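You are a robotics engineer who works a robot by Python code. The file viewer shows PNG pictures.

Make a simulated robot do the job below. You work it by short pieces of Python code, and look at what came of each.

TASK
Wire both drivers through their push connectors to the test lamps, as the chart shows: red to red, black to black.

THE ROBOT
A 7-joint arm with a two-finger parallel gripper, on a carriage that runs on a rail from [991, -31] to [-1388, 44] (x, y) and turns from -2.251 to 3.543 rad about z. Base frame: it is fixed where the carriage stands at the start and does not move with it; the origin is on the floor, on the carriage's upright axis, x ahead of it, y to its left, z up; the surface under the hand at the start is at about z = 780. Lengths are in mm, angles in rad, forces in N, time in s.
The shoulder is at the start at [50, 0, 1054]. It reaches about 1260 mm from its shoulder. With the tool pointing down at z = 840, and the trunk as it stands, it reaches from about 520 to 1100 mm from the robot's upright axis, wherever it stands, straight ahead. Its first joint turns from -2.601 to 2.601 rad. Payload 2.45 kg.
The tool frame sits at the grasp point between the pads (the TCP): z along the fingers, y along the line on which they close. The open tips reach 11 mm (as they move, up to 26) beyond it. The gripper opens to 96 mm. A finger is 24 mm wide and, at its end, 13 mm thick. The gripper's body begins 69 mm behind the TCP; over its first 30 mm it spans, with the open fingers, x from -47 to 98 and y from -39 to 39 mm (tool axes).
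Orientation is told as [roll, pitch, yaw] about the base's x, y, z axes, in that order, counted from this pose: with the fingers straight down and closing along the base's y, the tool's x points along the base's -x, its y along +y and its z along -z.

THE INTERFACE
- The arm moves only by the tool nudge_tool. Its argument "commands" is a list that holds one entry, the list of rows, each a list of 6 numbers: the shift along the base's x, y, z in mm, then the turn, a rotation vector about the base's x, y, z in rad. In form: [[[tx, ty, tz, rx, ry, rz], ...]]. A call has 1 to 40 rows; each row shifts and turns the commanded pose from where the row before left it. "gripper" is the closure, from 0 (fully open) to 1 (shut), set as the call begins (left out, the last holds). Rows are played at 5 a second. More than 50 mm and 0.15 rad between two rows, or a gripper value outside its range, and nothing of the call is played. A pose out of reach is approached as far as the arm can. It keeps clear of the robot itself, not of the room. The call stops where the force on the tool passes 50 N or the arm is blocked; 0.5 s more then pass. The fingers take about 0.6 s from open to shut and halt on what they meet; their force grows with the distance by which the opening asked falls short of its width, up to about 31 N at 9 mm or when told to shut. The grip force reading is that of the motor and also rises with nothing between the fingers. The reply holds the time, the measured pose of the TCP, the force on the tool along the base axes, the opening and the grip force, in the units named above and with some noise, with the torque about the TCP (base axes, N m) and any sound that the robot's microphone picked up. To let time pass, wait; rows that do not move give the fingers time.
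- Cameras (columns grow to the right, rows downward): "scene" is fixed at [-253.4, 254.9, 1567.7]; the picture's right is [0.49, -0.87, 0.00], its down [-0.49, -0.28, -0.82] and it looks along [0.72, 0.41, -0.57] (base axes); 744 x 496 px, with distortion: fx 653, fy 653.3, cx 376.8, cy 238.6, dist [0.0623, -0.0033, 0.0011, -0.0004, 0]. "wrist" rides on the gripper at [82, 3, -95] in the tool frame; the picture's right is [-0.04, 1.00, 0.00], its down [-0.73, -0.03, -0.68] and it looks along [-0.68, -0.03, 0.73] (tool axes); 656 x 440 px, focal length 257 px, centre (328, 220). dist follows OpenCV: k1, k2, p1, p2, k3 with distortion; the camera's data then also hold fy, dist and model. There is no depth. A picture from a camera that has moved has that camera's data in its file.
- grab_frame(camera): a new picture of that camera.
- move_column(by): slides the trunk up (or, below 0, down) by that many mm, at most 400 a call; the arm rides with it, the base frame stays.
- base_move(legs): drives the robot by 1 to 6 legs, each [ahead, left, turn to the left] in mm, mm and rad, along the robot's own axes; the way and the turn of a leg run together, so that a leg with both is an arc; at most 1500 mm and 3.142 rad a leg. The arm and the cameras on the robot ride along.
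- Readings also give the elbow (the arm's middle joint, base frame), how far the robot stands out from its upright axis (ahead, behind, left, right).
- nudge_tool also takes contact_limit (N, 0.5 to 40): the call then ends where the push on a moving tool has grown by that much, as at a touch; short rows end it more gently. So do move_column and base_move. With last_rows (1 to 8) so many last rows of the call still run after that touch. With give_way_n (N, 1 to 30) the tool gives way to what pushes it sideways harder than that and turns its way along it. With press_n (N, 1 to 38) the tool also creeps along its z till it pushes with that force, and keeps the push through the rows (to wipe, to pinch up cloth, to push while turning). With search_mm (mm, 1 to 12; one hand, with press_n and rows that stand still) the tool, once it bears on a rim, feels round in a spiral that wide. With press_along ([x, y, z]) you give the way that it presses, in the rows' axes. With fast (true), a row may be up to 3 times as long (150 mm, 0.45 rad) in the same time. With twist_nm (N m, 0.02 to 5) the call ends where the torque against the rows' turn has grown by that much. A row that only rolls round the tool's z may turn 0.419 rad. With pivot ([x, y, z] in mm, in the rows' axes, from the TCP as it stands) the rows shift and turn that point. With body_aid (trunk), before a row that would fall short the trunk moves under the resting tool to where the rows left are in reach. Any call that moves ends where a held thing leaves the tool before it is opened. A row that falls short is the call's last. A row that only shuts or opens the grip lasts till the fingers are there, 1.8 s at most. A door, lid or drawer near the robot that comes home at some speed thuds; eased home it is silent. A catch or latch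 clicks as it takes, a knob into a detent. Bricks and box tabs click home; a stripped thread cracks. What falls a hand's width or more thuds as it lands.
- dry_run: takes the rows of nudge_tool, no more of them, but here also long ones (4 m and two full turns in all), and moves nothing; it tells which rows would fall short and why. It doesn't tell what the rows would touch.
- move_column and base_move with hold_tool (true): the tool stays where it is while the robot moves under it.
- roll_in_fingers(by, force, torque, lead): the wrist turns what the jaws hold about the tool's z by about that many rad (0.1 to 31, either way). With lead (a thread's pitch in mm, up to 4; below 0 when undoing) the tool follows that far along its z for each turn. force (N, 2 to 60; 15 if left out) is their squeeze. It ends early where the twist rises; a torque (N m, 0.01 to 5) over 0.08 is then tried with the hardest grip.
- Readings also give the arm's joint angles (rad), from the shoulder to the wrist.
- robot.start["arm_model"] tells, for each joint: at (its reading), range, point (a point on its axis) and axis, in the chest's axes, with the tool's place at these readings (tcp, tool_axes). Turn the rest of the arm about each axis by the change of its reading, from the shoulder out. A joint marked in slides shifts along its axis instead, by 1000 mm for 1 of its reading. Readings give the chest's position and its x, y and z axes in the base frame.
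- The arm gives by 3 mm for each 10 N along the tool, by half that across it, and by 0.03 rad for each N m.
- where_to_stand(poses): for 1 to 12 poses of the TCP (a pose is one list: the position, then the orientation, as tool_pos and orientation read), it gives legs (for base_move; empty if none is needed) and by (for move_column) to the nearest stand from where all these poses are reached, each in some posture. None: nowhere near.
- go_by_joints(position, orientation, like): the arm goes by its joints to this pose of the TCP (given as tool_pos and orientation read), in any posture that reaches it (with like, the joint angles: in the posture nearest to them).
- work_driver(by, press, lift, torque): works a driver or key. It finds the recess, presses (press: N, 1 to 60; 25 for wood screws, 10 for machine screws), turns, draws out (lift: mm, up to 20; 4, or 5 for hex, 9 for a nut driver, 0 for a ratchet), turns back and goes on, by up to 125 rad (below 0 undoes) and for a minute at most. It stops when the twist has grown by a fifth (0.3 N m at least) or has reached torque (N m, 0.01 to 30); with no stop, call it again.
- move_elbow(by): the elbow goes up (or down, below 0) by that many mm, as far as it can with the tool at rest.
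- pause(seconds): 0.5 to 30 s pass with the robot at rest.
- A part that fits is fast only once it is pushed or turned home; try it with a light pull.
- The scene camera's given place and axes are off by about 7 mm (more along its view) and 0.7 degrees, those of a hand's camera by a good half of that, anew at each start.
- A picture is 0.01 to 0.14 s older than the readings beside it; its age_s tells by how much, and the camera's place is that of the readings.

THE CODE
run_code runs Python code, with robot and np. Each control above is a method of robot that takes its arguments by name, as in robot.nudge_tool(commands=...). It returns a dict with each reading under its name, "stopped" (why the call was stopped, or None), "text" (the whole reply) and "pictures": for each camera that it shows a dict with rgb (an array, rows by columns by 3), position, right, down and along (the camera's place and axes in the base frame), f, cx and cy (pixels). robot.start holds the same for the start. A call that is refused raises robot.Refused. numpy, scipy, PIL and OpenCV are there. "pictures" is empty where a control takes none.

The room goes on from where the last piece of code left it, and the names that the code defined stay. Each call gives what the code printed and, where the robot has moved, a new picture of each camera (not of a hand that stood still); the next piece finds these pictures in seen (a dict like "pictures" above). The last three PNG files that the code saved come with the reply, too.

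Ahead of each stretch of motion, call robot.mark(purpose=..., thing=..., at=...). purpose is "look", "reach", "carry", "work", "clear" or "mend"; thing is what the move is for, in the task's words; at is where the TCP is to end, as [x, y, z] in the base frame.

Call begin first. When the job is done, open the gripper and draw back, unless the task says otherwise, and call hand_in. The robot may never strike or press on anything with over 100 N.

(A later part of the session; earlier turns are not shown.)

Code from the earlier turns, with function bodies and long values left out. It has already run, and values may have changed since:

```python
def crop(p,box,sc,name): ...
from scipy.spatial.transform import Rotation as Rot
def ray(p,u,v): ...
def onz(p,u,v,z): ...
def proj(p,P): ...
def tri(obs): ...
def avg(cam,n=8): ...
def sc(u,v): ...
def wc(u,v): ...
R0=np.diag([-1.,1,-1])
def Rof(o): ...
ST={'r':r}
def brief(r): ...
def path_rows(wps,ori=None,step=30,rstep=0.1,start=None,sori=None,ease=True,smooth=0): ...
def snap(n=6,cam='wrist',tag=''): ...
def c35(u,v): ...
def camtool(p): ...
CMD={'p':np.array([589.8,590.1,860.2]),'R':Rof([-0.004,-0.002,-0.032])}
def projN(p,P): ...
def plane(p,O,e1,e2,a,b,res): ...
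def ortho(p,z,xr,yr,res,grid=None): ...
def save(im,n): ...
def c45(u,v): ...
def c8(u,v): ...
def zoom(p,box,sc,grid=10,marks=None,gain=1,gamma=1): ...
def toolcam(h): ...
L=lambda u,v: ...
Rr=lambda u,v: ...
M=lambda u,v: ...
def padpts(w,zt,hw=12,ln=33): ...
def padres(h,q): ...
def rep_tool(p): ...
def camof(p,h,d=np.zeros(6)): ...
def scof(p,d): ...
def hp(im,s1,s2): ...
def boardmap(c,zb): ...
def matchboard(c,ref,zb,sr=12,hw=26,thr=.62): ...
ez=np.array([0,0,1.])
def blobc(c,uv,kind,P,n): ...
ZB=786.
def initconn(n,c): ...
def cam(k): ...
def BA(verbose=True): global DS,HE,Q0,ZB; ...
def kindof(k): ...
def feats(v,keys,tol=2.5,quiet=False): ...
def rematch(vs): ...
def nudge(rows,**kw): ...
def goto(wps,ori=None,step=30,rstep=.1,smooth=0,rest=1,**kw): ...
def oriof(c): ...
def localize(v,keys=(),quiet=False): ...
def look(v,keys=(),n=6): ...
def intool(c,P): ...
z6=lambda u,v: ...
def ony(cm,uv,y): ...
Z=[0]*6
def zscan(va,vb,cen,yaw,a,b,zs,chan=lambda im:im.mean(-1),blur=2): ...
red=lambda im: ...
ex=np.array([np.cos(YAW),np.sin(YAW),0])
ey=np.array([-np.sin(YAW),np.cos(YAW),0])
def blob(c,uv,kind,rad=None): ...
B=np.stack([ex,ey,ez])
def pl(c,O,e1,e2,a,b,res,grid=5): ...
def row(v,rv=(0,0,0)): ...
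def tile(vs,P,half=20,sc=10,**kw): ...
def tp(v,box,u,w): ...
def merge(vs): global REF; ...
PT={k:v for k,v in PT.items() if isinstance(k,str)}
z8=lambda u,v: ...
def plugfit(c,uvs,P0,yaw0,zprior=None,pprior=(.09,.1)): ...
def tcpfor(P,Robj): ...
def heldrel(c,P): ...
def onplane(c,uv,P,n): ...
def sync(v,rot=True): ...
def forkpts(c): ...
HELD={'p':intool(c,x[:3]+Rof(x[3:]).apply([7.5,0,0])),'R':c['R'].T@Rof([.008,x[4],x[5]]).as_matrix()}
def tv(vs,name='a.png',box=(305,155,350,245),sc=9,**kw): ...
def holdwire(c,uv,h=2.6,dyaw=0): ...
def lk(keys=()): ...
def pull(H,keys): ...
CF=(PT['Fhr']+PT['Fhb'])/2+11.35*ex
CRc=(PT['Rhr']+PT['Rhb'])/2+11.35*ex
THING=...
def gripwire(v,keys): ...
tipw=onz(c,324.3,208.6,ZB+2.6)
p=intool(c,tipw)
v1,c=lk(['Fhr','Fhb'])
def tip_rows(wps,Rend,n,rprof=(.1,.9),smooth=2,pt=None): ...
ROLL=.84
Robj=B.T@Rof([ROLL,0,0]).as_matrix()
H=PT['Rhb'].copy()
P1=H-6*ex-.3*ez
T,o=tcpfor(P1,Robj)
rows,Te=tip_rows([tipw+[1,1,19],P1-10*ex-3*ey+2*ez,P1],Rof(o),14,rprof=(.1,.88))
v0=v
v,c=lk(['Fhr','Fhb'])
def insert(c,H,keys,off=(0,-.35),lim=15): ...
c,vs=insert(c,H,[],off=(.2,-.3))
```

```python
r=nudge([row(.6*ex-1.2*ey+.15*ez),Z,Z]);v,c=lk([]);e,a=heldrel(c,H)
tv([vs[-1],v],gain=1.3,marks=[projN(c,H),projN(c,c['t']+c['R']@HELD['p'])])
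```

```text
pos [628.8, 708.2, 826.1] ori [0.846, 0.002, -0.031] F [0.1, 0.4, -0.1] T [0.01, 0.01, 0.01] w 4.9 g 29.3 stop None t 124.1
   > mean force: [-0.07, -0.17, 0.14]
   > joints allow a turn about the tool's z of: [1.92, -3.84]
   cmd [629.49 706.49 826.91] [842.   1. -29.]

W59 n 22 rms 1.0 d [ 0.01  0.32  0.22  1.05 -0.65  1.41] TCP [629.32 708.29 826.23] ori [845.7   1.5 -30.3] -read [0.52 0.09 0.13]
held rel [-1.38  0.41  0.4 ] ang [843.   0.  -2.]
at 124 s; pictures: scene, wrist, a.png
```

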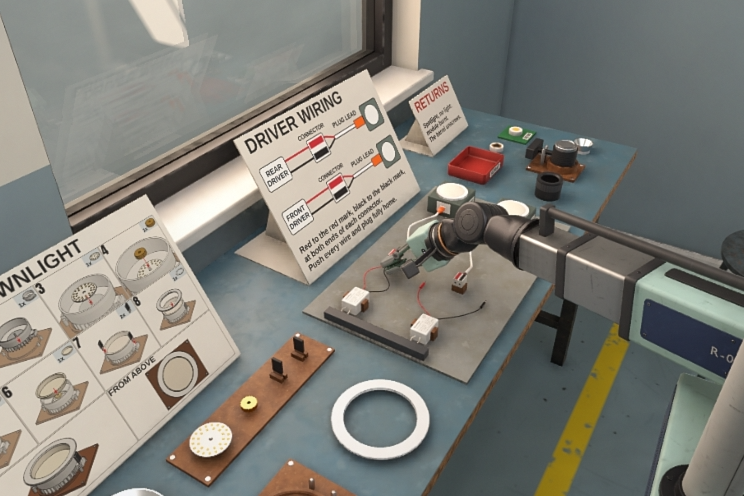

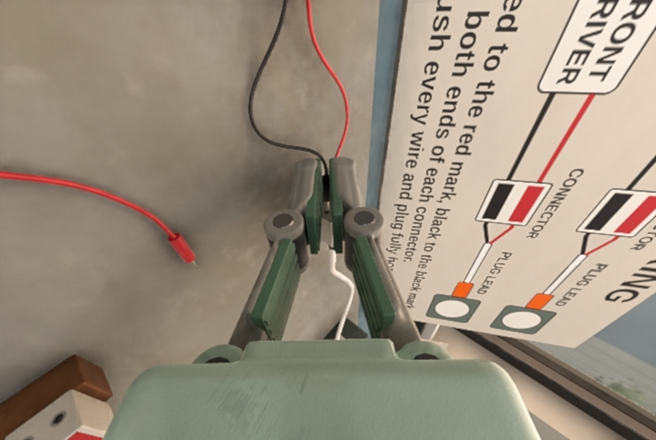

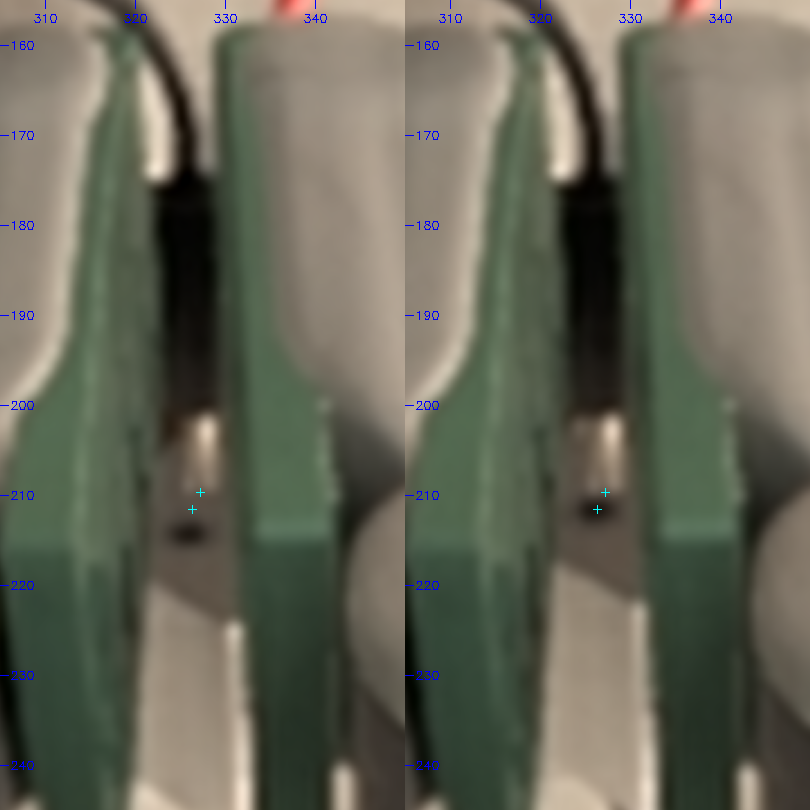

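```python
r=nudge([row(.6*ex-.3*ey-.55*ez)]+[row(ex)]*15,contact_limit=15)
v1=v;v,c=lk([]);e,a=heldrel(c,H)
tv([v1,v],gain=1.5,gamma=.8)
```

```text
pos [638.3, 707.4, 825.2] ori [0.845, 0.012, -0.019] F [-13.6, 1.3, -0.1] T [0.04, 0.21, 0.26] w 4.9 g 29.0 stop None t 127.6
   > joints allow a turn about the tool's z of: [2.094, -3.84]
   > heard: snap
   cmd [645.08 705.72 826.36] [842.   1. -29.]

W60 n 27 rms 0.9 d [-0.24 -0.83 -0.33  0.37 -1.19 -1.53] TCP [639.49 707.33 825.87] ori [844.   11.  -19.6] -read [ 1.19 -0.07  0.67]
held rel [ 8.46 -0.04 -0.19] ang [842.  10.   9.]
at 128 s; pictures: scene, wrist, a.png
```

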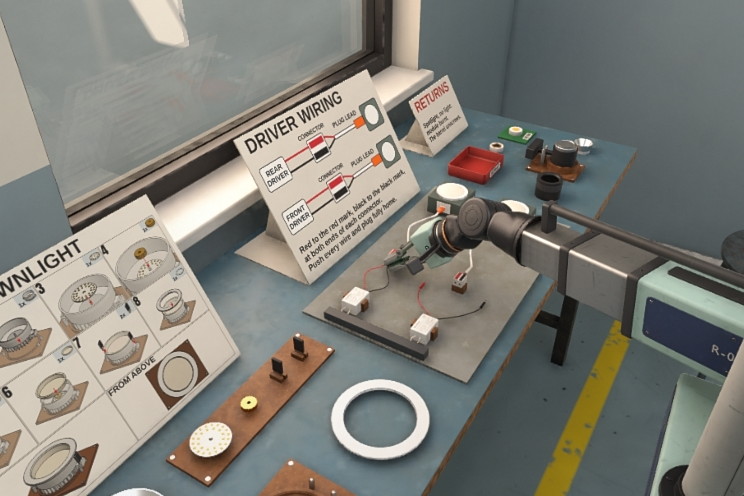

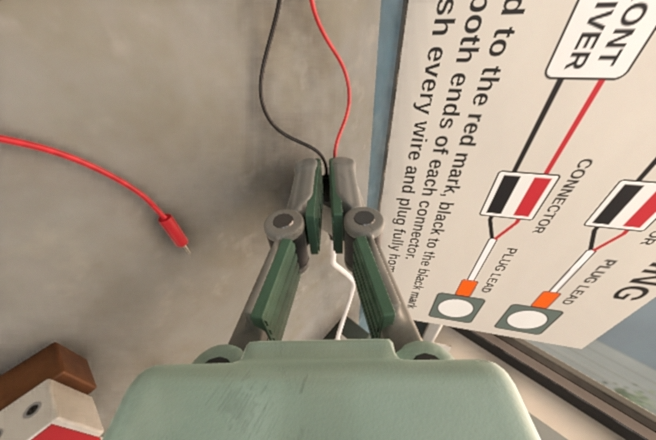

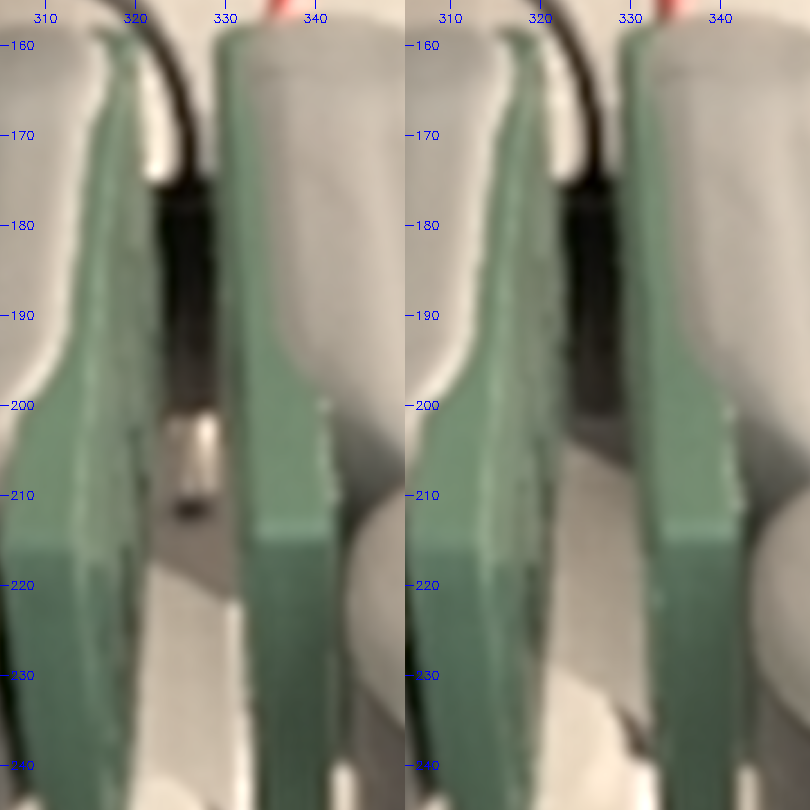

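```python
import re
def mf(r):
    m=re.search(r'mean force: (\[.*?\])',r['text']);return np.array(eval(m.group(1))) if m else np.array(r['force'])
def pull(H,keys,back=7.2):
    r=nudge([row(-back/3*ex)]*3+[Z]*3);f=mf(r)[0]
    if f<.9: r=nudge([row(-min(2,(1.9-f)/2.6)*ex)]+[Z]*3)
    v,c=lk(keys);e,a=heldrel(c,H);return v,c,e
v,c,e=pull(H,[])
save(np.vstack([ortho(cam(k),ZB+2.6,(600,660),(644,664),.06,5) for k in('W11','W5','W49',v)]),'b.png')
```

```text
pos [638.3, 707.5, 824.8] ori [0.844, 0.001, -0.032] F [2.9, 1.2, -0.2] T [0.02, -0.04, -0.03] w 4.9 g 29.2 stop None t 128.9
   > mean force: [1.01, 0.59, -0.28]
   > joints allow a turn about the tool's z of: [1.92, -3.84]
   cmd [637.88 705.94 826.36] [842.   1. -29.]

W61 n 25 rms 0.93 d [-0.36  0.32 -0.21  0.16 -0.75  1.23] TCP [638.88 707.42 825.58] ori [846.8   0.7 -30.4] -read [ 0.58 -0.08  0.78]
held rel [ 8.22 -0.16 -0.21] ang [844.  -1.  -2.]
at 129 s; pictures: scene, wrist, b.png
```

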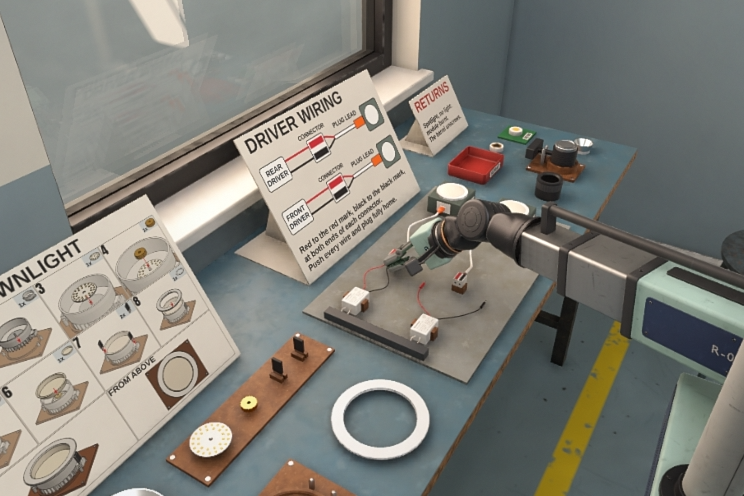

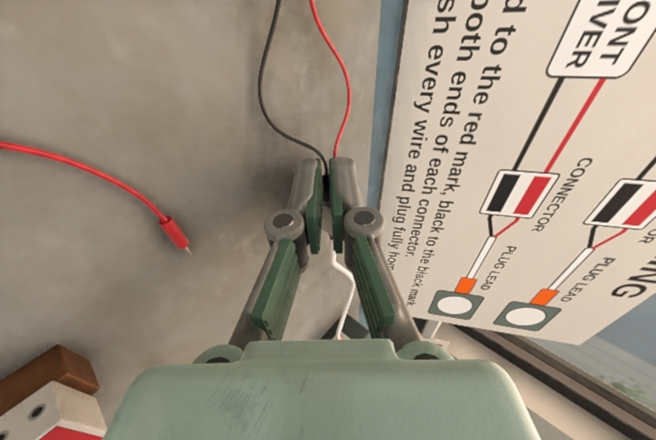

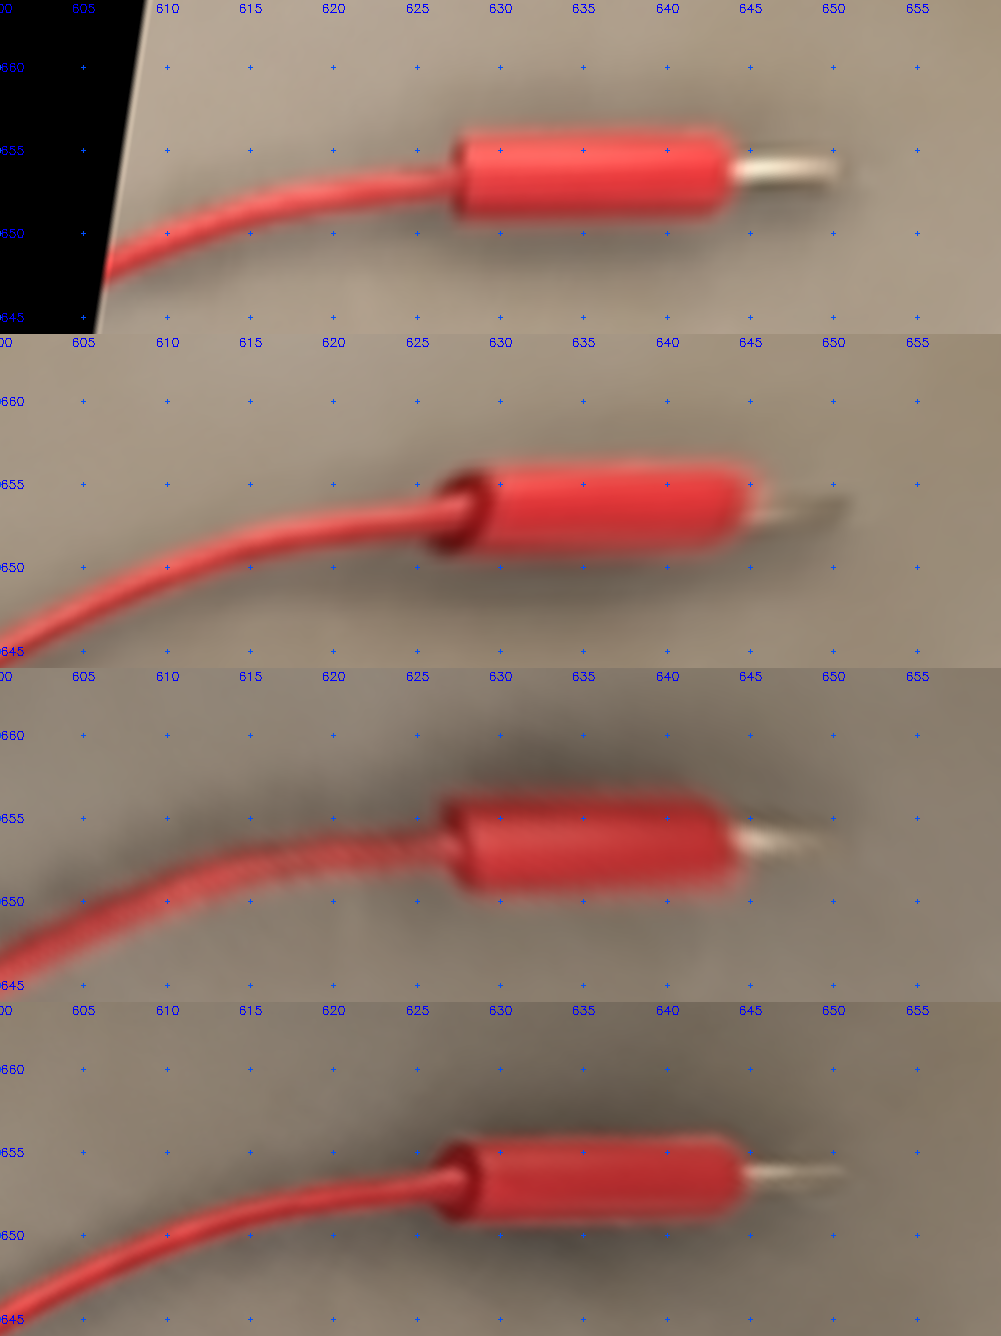

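```python
tz=c['R'][:,2]
robot.mark(purpose='clear',thing=THING,at=list(map(float,c['t']-22*tz)))
r=nudge([row(.4*ex),Z],gripper=.84)
CMD['p']=CMD['p']+[0,1.4,-.8]
tip0=CMD['p']+CMD['R'].apply(R0@HELD['p'])
THING='front driver red wire'
tipw=np.array([650.9,653.8,ZB+2.6]);yw=.015;ax=np.array([np.cos(yw),np.sin(yw),0]);T=tipw-22.2*ax;T[2]=812.15
rows,Te=tip_rows([tip0-26*tz-1*ex,tipw+[0,6,42],tipw+[0,0,9]],Rof([0,0,yw]),14,rprof=(.15,.88));print(Te)
robot.mark(purpose='reach',thing=THING,at=list(map(float,T)))
r=nudge(rows+[Z]*2)
v,c=lk(['Fhr','Fhb']);print(intool(c,tipw))
save(np.vstack([pl(c,CRc,ex,ey,(-60,45),(-18,18),.1),ortho(c,ZB+2.6,(570,675),(640,668),.1,5)]),'b.png')
```

```text
pos [637.5, 707.8, 827.0] ori [0.844, -0.001, -0.032] F [-0.2, 0.0, -0.5] T [-0.03, 0.03, 0.0] w 14.9 g 0.0 stop None t 129.9
   > joints allow a turn about the tool's z of: [1.92, -3.84]
   cmd [638.28 705.93 826.36] [842.   1. -29.]
[628.84 653.62 821.24]
pos [628.7, 652.9, 822.2] ori [0.0, 0.003, 0.013] F [0.6, -0.2, 0.8] T [0.02, 0.02, -0.02] w 14.9 g 0.0 stop None t 133.2
   > mean force: [0.25, -0.12, -0.2]
   > joints allow a turn about the tool's z of: [1.745, -4.189]
   cmd [628.84 653.62 821.24] [ 0.  0. 15.]
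W62 Fhr [0.03 0.23] 5.0 True | W62 Fhb [0.12 0.16] 5.2 True | 
W62 n 104 rms 0.89 d [-0.78 -0.07  0.15 -1.07 -0.7  -0.46] TCP [628.86 652.39 822.18] ori [ 0.   2.5 12.3] -read [ 0.16 -0.51 -0.02]
[-22.14   1.14  33.83]
at 133 s; pictures: scene, wrist, b.png
```

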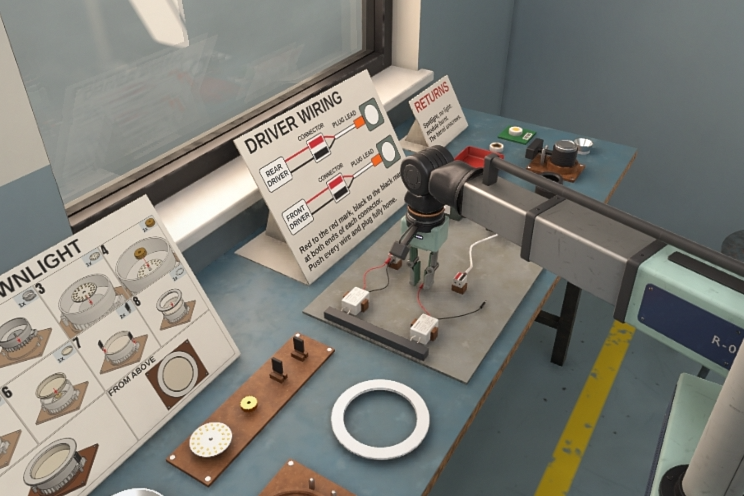

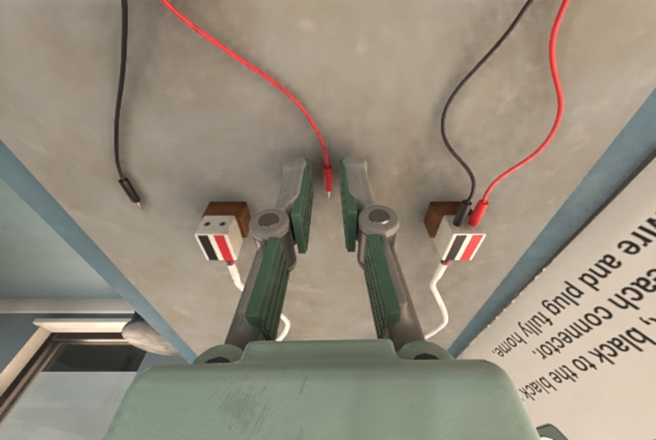

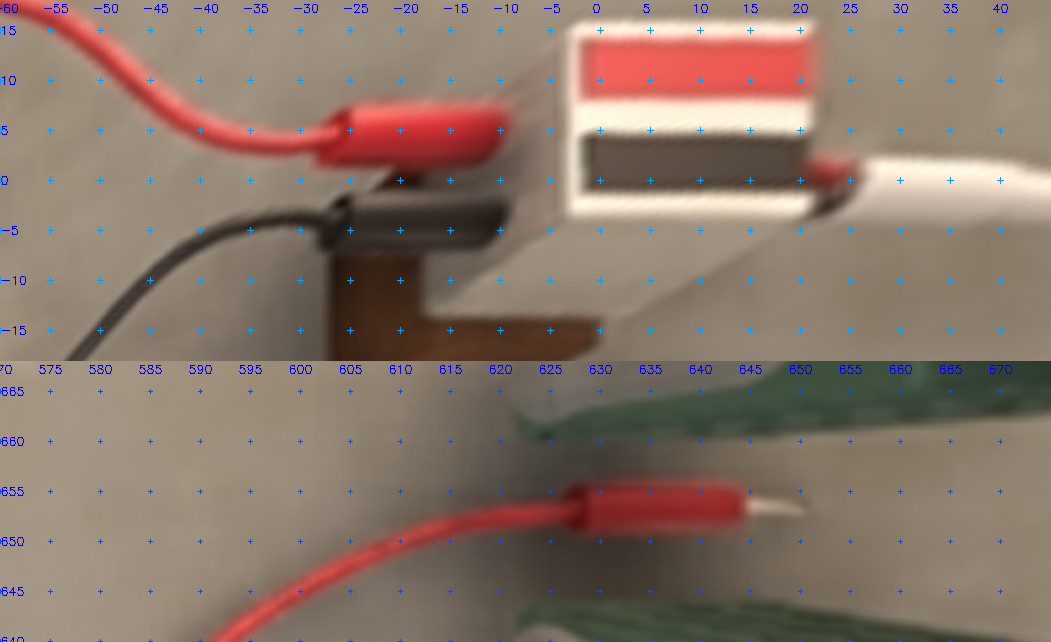

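```python
def gripwire(v,keys):
    c=cam(v);CMD['p']=.3*CMD['p']+.7*c['t'];CMD['p'][2]=c['t'][2]
    goto([T+[0,0,4],T],step=3.5,smooth=1,rest=3)
    v1,c=lk(keys);p=intool(c,tipw);print(p)
    for i in range(2):
        fz=mf(ST['r'])[2]
        if abs(p[1])>1 or not -24<p[0]<-21.3 or c['t'][2]>812.42 or fz>1.4:
            dz=(fz-.6)/3 if fz>1.4 else min(0,812.2-c['t'][2])
            nudge([row(c['R']@[.7*(p[0]+22.2),.6*p[1],-dz]),Z,Z,Z]);v1,c=lk(keys);p=intool(c,tipw);print(p)
    if c['t'][2]>812.45: return v1,c
    nudge([Z]*3,gripper=1)
    v2,c=lk(keys);print(intool(c,tipw));tv([v1,v2],gain=1.4,marks=[projN(c,tipw)]);return v2,c
tipw[1]-=.25;T[1]-=.25
v,c=gripwire(v,['Fhr','Fhb'])
```

```text
pos [628.8, 655.2, 811.5] ori [0.002, 0.001, 0.013] F [1.2, 0.7, 2.8] T [-0.03, -0.05, 0.0] w 14.9 g 0.0 stop None t 134.7
   > mean force: [0.13, 0.54, 2.51]
   > joints allow a turn about the tool's z of: [1.745, -4.189]
   cmd [628.7  653.22 812.15] [ 0.  0. 15.]
W63 Fhr [-0.1  0.2] 4.8 True | W63 Fhb [-0.02  0.07] 5.0 True | 
W63 n 98 rms 0.83 d [-1.39 -0.25  0.07 -1.19 -0.68  0.26] TCP [628.47 654.71 812.22] ori [ 1.6  1.1 12.4] -read [-0.33 -0.49  0.72]
[-22.44  -1.48  23.89]
pos [630.4, 654.3, 812.3] ori [0.0, 0.003, 0.013] F [-0.1, -0.6, 0.0] T [0.02, 0.01, -0.04] w 14.9 g 0.2 stop None t 135.6
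   > mean force: [-0.34, 0.28, 0.52]
   > joints allow a turn about the tool's z of: [1.745, -4.189]
   cmd [628.88 652.33 812.79] [ 0.  0. 15.]
W64 Fhr [-0.09  0.19] 4.9 True | W64 Fhb [-0.07  0.09] 5.1 True | 
W64 n 96 rms 0.84 d [-0.71 -0.28  0.85 -1.15 -0.54 -0.36] TCP [629.21 653.45 812.28] ori [ 0.8  2.7 12.3] -read [-1.19 -0.85 -0.02]
[-21.75  -0.19  23.92]
pos [630.4, 654.3, 812.3] ori [0.0, 0.003, 0.013] F [0.2, -0.4, 0.2] T [-0.03, -0.02, 0.02] w 4.6 g 29.7 stop None t 137.2
   > mean force: [0.1, 0.01, 0.23]
   > joints allow a turn about the tool's z of: [1.745, -4.189]
   cmd [628.88 652.33 812.79] [ 0.  0. 15.]
W65 Fhr [0.03 0.16] 5.0 True | W65 Fhb [0.06 0.09] 5.1 True | 
W65 n 95 rms 0.88 d [-0.67 -0.19  0.85 -1.31 -0.54 -0.62] TCP [629.25 653.54 812.27] ori [ 0.6  2.7 12.1] -read [-1.15 -0.76 -0.03]
[-21.72  -0.27  23.91]
at 137 s; pictures: scene, wrist, a.png
```

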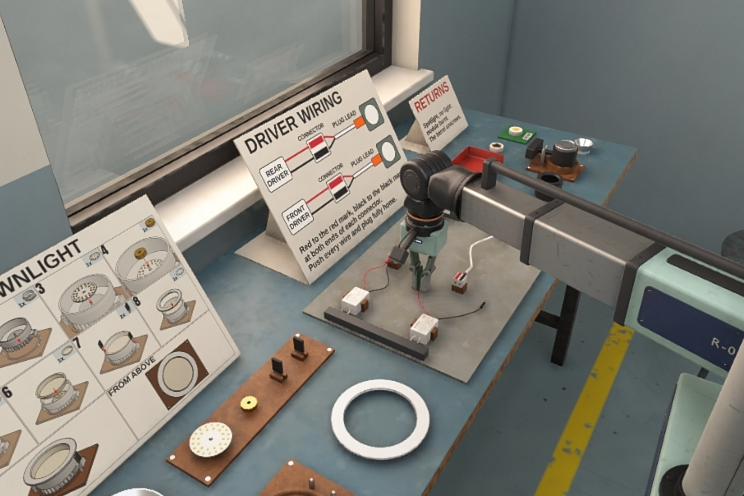

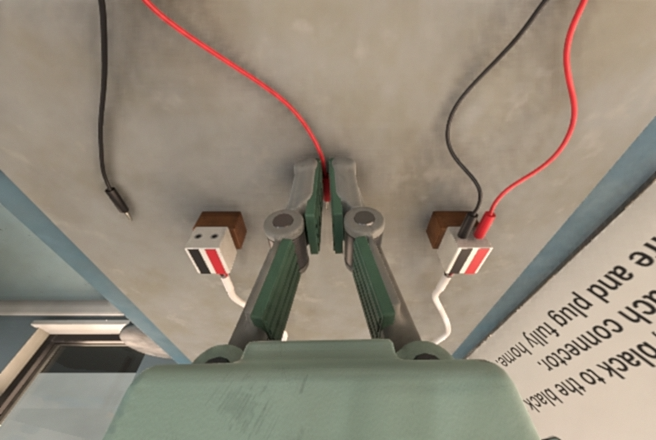

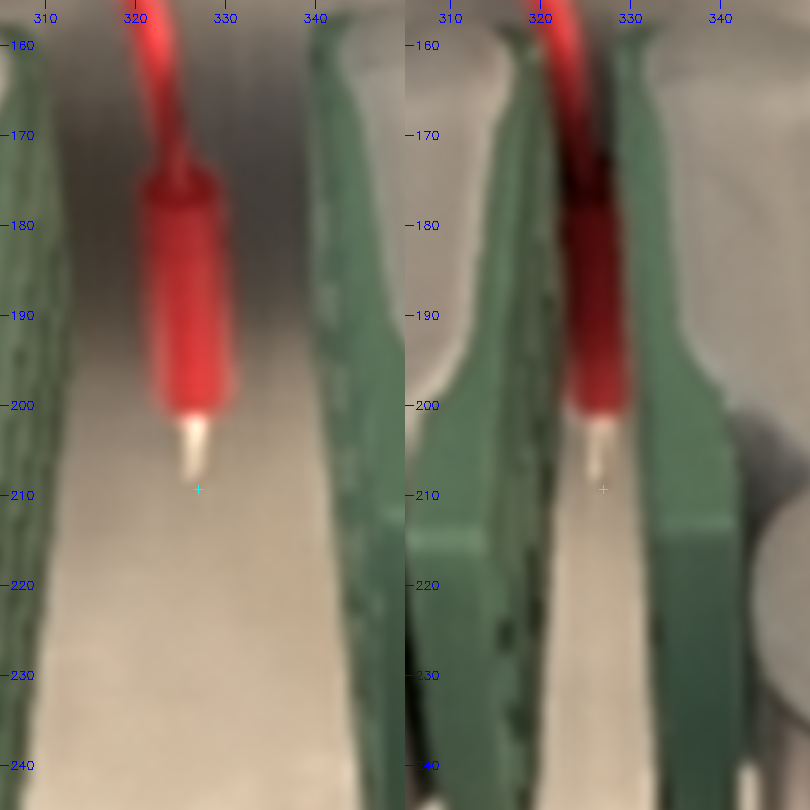

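```python
holdwire(c,(327.0,209.5))
H=PT['Fhr'].copy();T,o=tcpfor(H-5*ex-.35*ez,B.T);print(T,o)
CMD['p']=np.array([629.1,653.1,812.2])
robot.mark(purpose='carry',thing=THING,at=list(map(float,T)))
r=goto([CMD['p']+[-6,-8,20],T-10*ex+1*ez,T],o,step=10,smooth=2,rest=2)
v0=v;v,c=lk([]);heldrel(c,H)
tv([v0,v],gain=1.3,marks=[projN(c,H),projN(c,c['t']+c['R']@HELD['p'])])
```

```text
tip in tool [-21.87  -0.26  23.91]
[622.45 594.55 833.24] [ 0.    0.   -0.03]
pos [622.5, 594.5, 833.8] ori [0.003, 0.003, -0.027] F [-0.6, 0.6, 0.5] T [0.0, -0.02, 0.01] w 4.6 g 29.2 stop None t 139.5
   > mean force: [0.12, 0.13, -0.33]
   > joints allow a turn about the tool's z of: [1.745, -4.189]
   cmd [622.45 594.55 833.24] [  1.   3. -30.]

W66 n 106 rms 0.79 d [-1.76  0.67  0.51 -0.6  -0.3   0.63] TCP [622.11 594.25 834.  ] ori [  4.    2.1 -26.8] -read [-0.39 -0.25  0.2 ]
held rel [-5.31 -0.16  0.42] ang [ 3. -1.  3.]
at 140 s; pictures: scene, wrist, a.png
```

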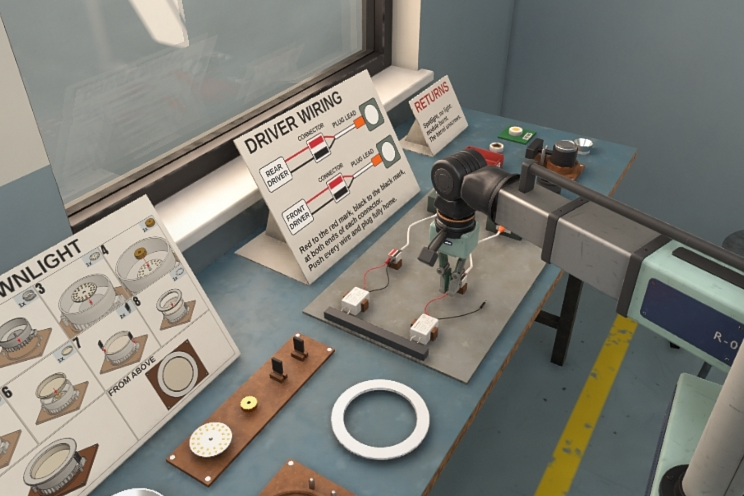

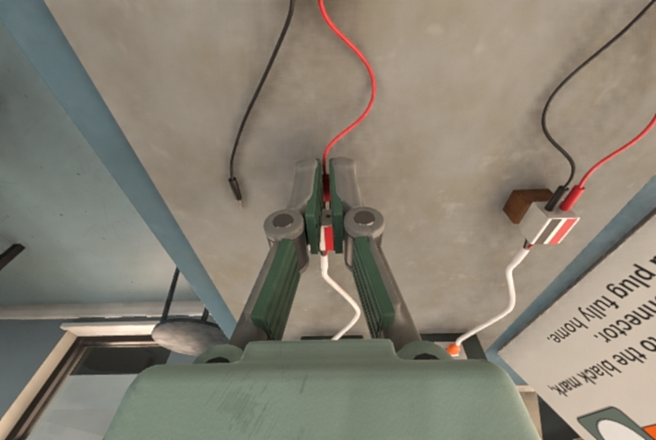

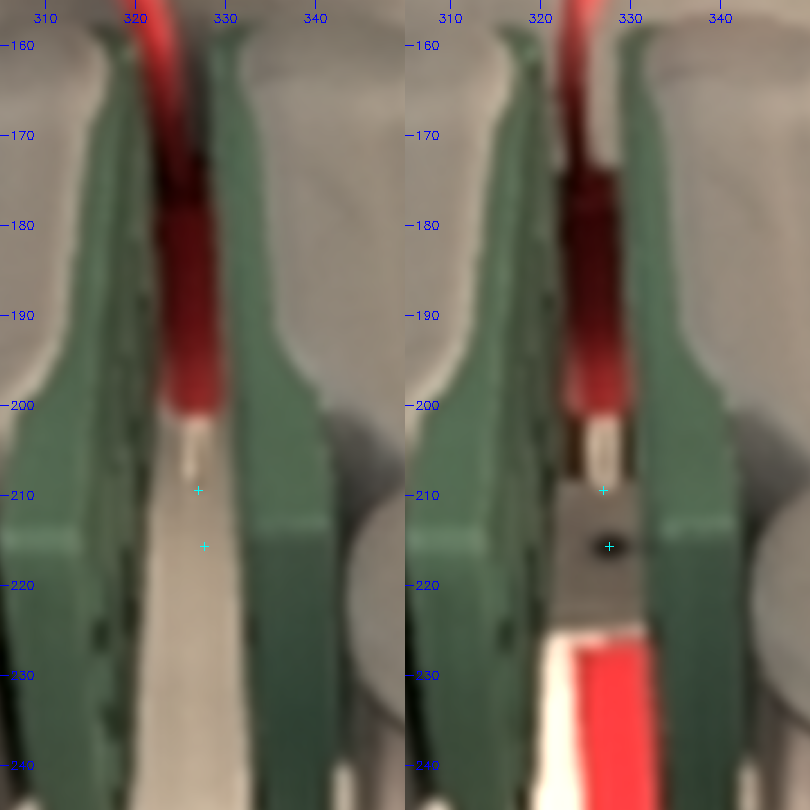

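```python
c,vs=insert(c,H,[],off=(0,-.25))
if 'snap' in ST['r']['text']:
    v2,c,e=pull(H,[],back=abs(ST['r']['force'][0])/2.2+.9);vs.append(v2)
tv(vs,gain=1.4,gamma=.8)
```

```text
held rel [-5.31 -0.16  0.42] ang [ 3. -1.  3.]
pos [624.5, 594.9, 832.0] ori [0.003, 0.002, -0.027] F [-0.9, 0.6, 0.1] T [0.01, -0.01, 0.04] w 4.6 g 29.9 stop None t 140.3
   > joints allow a turn about the tool's z of: [1.745, -4.189]
   cmd [625.26 594.63 832.56] [  1.   3. -30.]

W67 n 106 rms 0.76 d [-0.6  -0.07 -0.41 -0.59 -1.48  0.58] TCP [623.89 594.09 833.11] ori [  3.7   1.8 -26.7] -read [-0.61 -0.81  1.11]
held rel [-3.53 -0.28 -0.46] ang [ 3. -1.  3.]
pos [636.7, 594.4, 833.6] ori [0.008, 0.017, -0.025] F [-6.7, -0.4, 1.8] T [-0.01, 0.11, -0.02] w 4.6 g 29.3 stop stopped in row 18: the force on the tool changed by as much as was asked; the commanded pose now lies on the row's line, as far along as the tool got t 144.7
   > joints allow a turn about the tool's z of: [1.745, -4.189]
   > heard: snap
   > stopped in row 18: the force on the tool changed by as much as was asked; the commanded pose now lies on the row's line, as far along as the tool got
   cmd [636.7 594.4 833.6] [  8.  17. -25.]

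W68 n 101 rms 0.78 d [-0.32  1.28  1.19  1.23  0.47 -1.33] TCP [636.62 593.77 833.7 ] ori [  7.9  16.1 -25.3] -read [-0.08 -0.63  0.1 ]
held rel [ 8.86 -0.08 -0.18] ang [ 7. 13.  5.]
pos [635.5, 594.1, 833.1] ori [0.008, -0.005, -0.032] F [4.1, 0.8, 2.7] T [0.02, -0.15, 0.02] w 4.6 g 29.4 stop None t 146.0
   > mean force: [3.0, 0.17, 4.64]
   > joints allow a turn about the tool's z of: [1.745, -4.189]
   cmd [632.76 594.52 833.6 ] [  8.  17. -25.]

W69 n 108 rms 0.76 d [ 0.3   1.1  -1.07  0.12  1.81  0.92] TCP [635.47 593.84 833.45] ori [  7.   -3.6 -34.2] -read [-0.03 -0.26  0.35]
held rel [ 8.19 -0.26  0.  ] ang [ 6. -6. -4.]
at 146 s; pictures: scene, wrist, a.png
```

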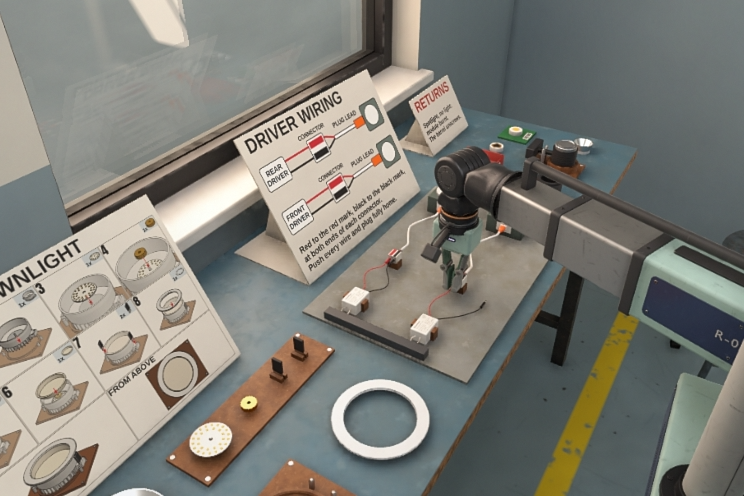

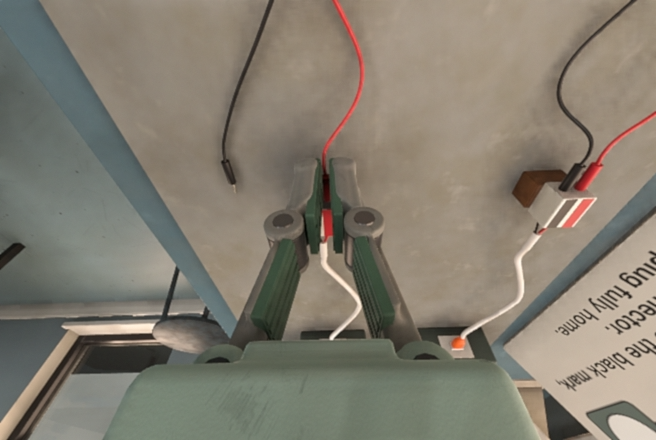

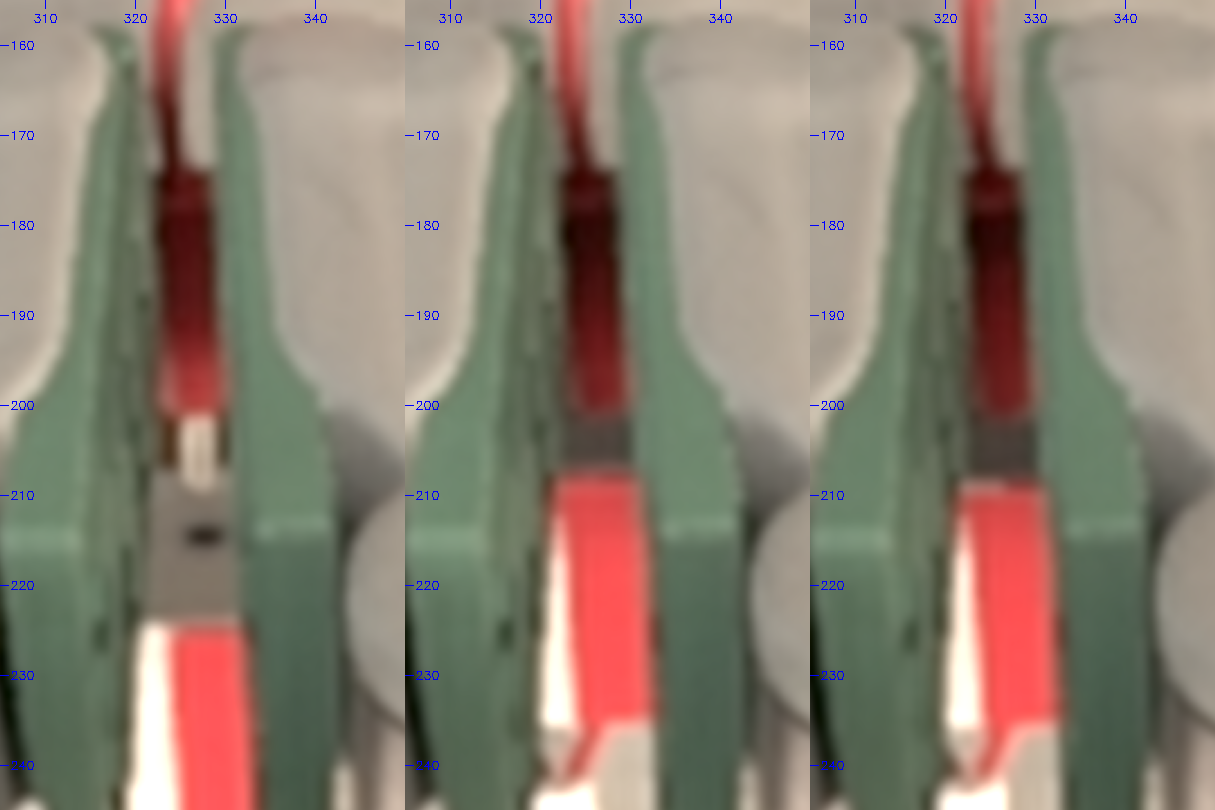

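```python
robot.mark(purpose='clear',thing=THING,at=[634,594,852])
r=nudge([row(1.3*ex+1.0*ez),Z],gripper=.84)
CMD['p']=np.array([635.0,594.0,833.4]);CMD['R']=Rof([.002,.002,-.029])
THING='front driver black wire'
tipw=np.array([655.4,532.9,ZB+2.6]);yw=-.03;ax=np.array([np.cos(yw),np.sin(yw),0]);T=tipw-22.2*ax;T[2]=812.2
robot.mark(purpose='reach',thing=THING,at=list(map(float,T)))
r=goto([[633,594,857],T+[0,0,42],T+[0,0,9]],[0,0,yw],step=16,smooth=2,rest=2)
v,c=lk(['Fhb']);print(intool(c,tipw))
save(np.vstack([pl(c,CF,ex,ey,(-60,45),(-18,18),.1),ortho(c,ZB+2.6,(570,675),(520,548),.1,5)]),'b.png')
```

```text
pos [634.8, 594.1, 833.3] ori [0.001, 0.004, -0.034] F [0.0, 0.1, 0.1] T [-0.02, 0.0, 0.04] w 14.7 g 0.0 stop None t 146.7
   > joints allow a turn about the tool's z of: [1.745, -4.189]
   cmd [634.06 594.48 834.6 ] [  8.  17. -25.]
pos [631.9, 533.7, 822.6] ori [0.001, 0.006, -0.034] F [-0.2, -0.1, -0.7] T [0.02, 0.01, 0.01] w 14.7 g 0.1 stop None t 148.9
   > mean force: [0.27, 0.0, 0.01]
   > joints allow a turn about the tool's z of: [1.745, -4.189]
   cmd [633.21 533.57 821.2 ] [ -0.   0. -30.]
W70 Fhb [0.07 0.08] 4.7 True | 
W70 n 104 rms 0.81 d [-0.51 -0.29  1.13  1.17 -0.43  0.52] TCP [632.53 534.57 822.37] ori [  1.8   4.  -33.4] -read [ 0.63  0.87 -0.23]
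[-23.04  -0.97  33.98]
at 149 s; pictures: scene, wrist, b.png
```

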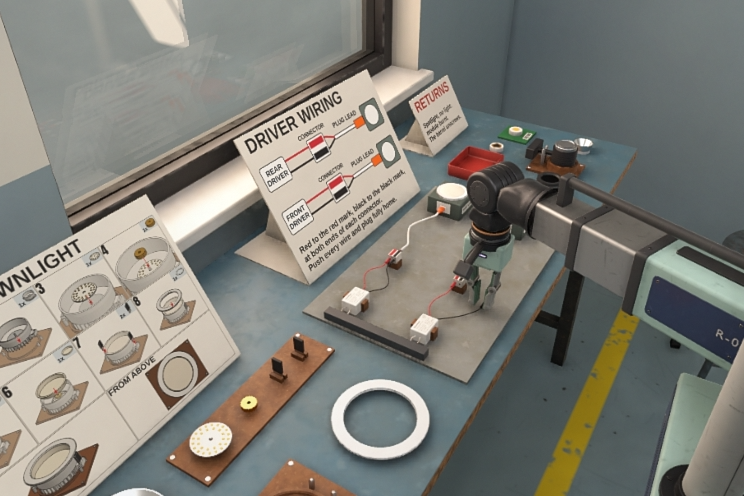

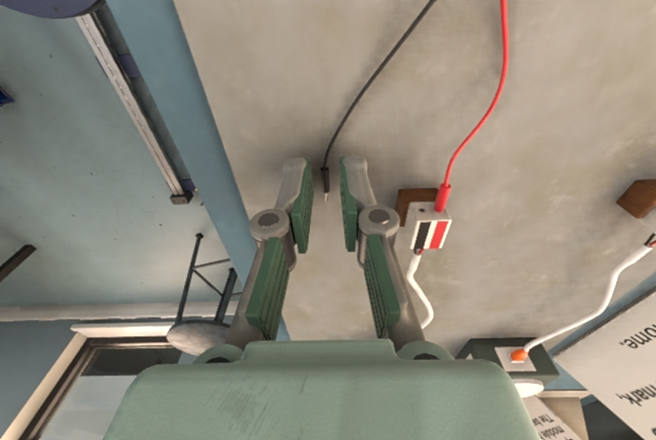

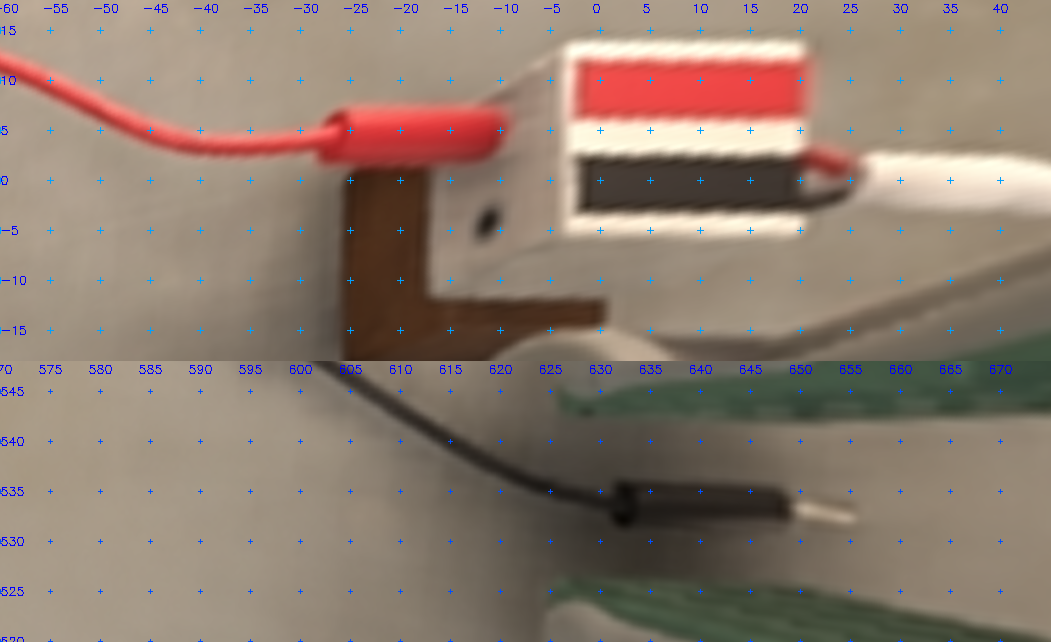

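```python
v,c=gripwire(v,['Fhb'])
```

```text
pos [634.1, 534.7, 812.5] ori [0.001, 0.002, -0.034] F [0.0, -0.5, 4.8] T [-0.02, -0.07, -0.03] w 14.7 g 0.0 stop None t 150.3
   > mean force: [0.27, 0.05, 4.56]
   > joints allow a turn about the tool's z of: [1.745, -4.189]
   cmd [633.21 533.57 812.2 ] [ -0.   0. -30.]
W71 Fhb [0.05 0.06] 4.6 True | 
W71 n 88 rms 0.84 d [ 1.09  0.17  1.06  0.61 -1.99  0.69] TCP [633.28 533.47 812.04] ori [  1.8   1.9 -33.5] -read [-0.82 -1.23 -0.46]
[-22.17   0.13  23.7 ]
pos [634.1, 534.7, 812.6] ori [0.001, 0.004, -0.034] F [-0.1, 0.3, 3.7] T [0.0, -0.04, 0.02] w 14.7 g 0.0 stop None t 151.2
   > mean force: [-0.27, 0.18, 3.65]
   > joints allow a turn about the tool's z of: [1.745, -4.189]
   cmd [633.19 533.64 813.52] [ -0.   0. -30.]
W72 Fhb [0.07 0.06] 4.7 True | 
W72 n 88 rms 0.76 d [ 1.13  0.19  1.02  0.52 -2.    0.61] TCP [633.28 533.42 812.06] ori [  2.1   2.3 -33.6] -read [-0.82 -1.28 -0.54]
[-22.18   0.17  23.71]
pos [632.9, 534.1, 813.1] ori [0.001, 0.006, -0.034] F [-0.5, 0.0, 0.1] T [-0.02, -0.04, 0.01] w 14.7 g 0.1 stop None t 152.1
   > mean force: [-0.07, -0.32, 0.01]
   > joints allow a turn about the tool's z of: [1.745, -4.189]
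   cmd [633.19 533.74 814.54] [ -0.   0. -30.]
W73 Fhb [0.18 0.04] 4.7 True | 
W73 n 87 rms 0.78 d [ 0.8  -0.19 -0.24 -0.58 -0.46  0.55] TCP [633.34 533.44 813.09] ori [  1.9   3.9 -33.8] -read [ 0.44 -0.66 -0.01]
[-22.16   0.16  24.71]
at 152 s; pictures: scene, wrist
```

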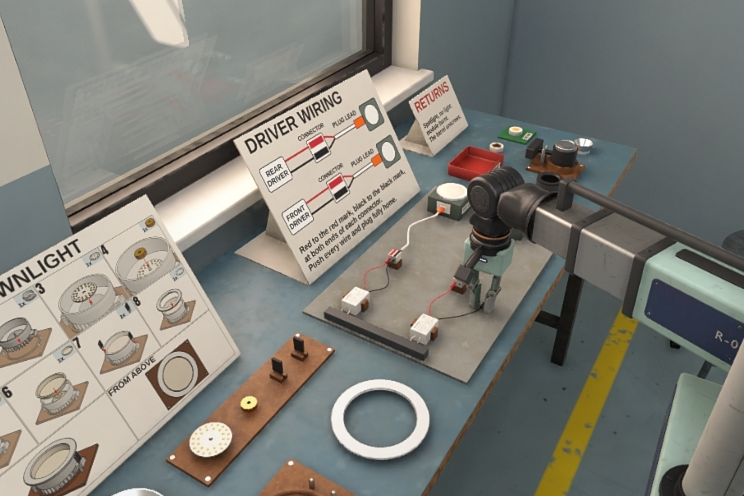

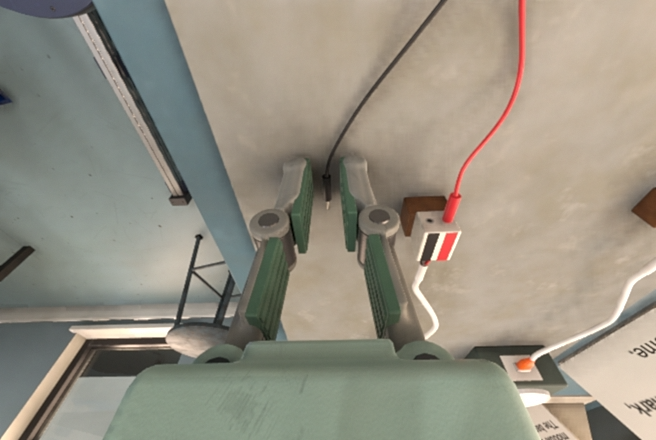

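```python
r=nudge([row([0,0,-.9]),Z,Z,Z]);v1,c=lk(['Fhb']);print(intool(c,tipw))
if c['t'][2]<812.38 and mf(r)[2]<2.5:
    nudge([Z]*3,gripper=1)
    v,c=lk(['Fhb']);print(intool(c,tipw));tv([v1,v],gain=1.4,marks=[projN(c,tipw)])
```

```text
pos [633.2, 533.5, 813.2] ori [0.001, 0.006, -0.034] F [-0.3, 0.3, 0.0] T [0.01, 0.01, 0.02] w 14.7 g 0.0 stop None t 153.0
   > mean force: [0.26, -0.44, -0.18]
   > joints allow a turn about the tool's z of: [1.745, -4.189]
   cmd [633.19 533.74 813.64] [ -0.   0. -30.]
W74 Fhb [-0.01  0.02] 4.6 True | 
W74 n 87 rms 0.74 d [-0.05  0.55 -0.42 -0.06  1.55  0.75] TCP [633.32 533.41 812.12] ori [  2.1   3.5 -33.8] -read [ 0.12 -0.09 -1.08]
[-22.17   0.19  23.74]
pos [633.2, 533.6, 813.2] ori [0.001, 0.006, -0.034] F [0.1, -0.5, -0.5] T [-0.01, -0.03, 0.03] w 4.7 g 29.1 stop None t 154.2
   > mean force: [-0.31, 0.23, 0.26]
   > joints allow a turn about the tool's z of: [1.745, -4.189]
   cmd [633.19 533.74 813.64] [ -0.   0. -30.]
W75 Fhb [0.05 0.06] 4.7 True | 
W75 n 79 rms 0.76 d [ 0.03  0.59 -0.45  0.07  1.75  0.98] TCP [633.39 533.45 812.07] ori [  2.2   3.8 -33.6] -read [ 0.19 -0.15 -1.13]
[-22.11   0.13  23.69]
at 154 s; pictures: scene, wrist, a.png
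```

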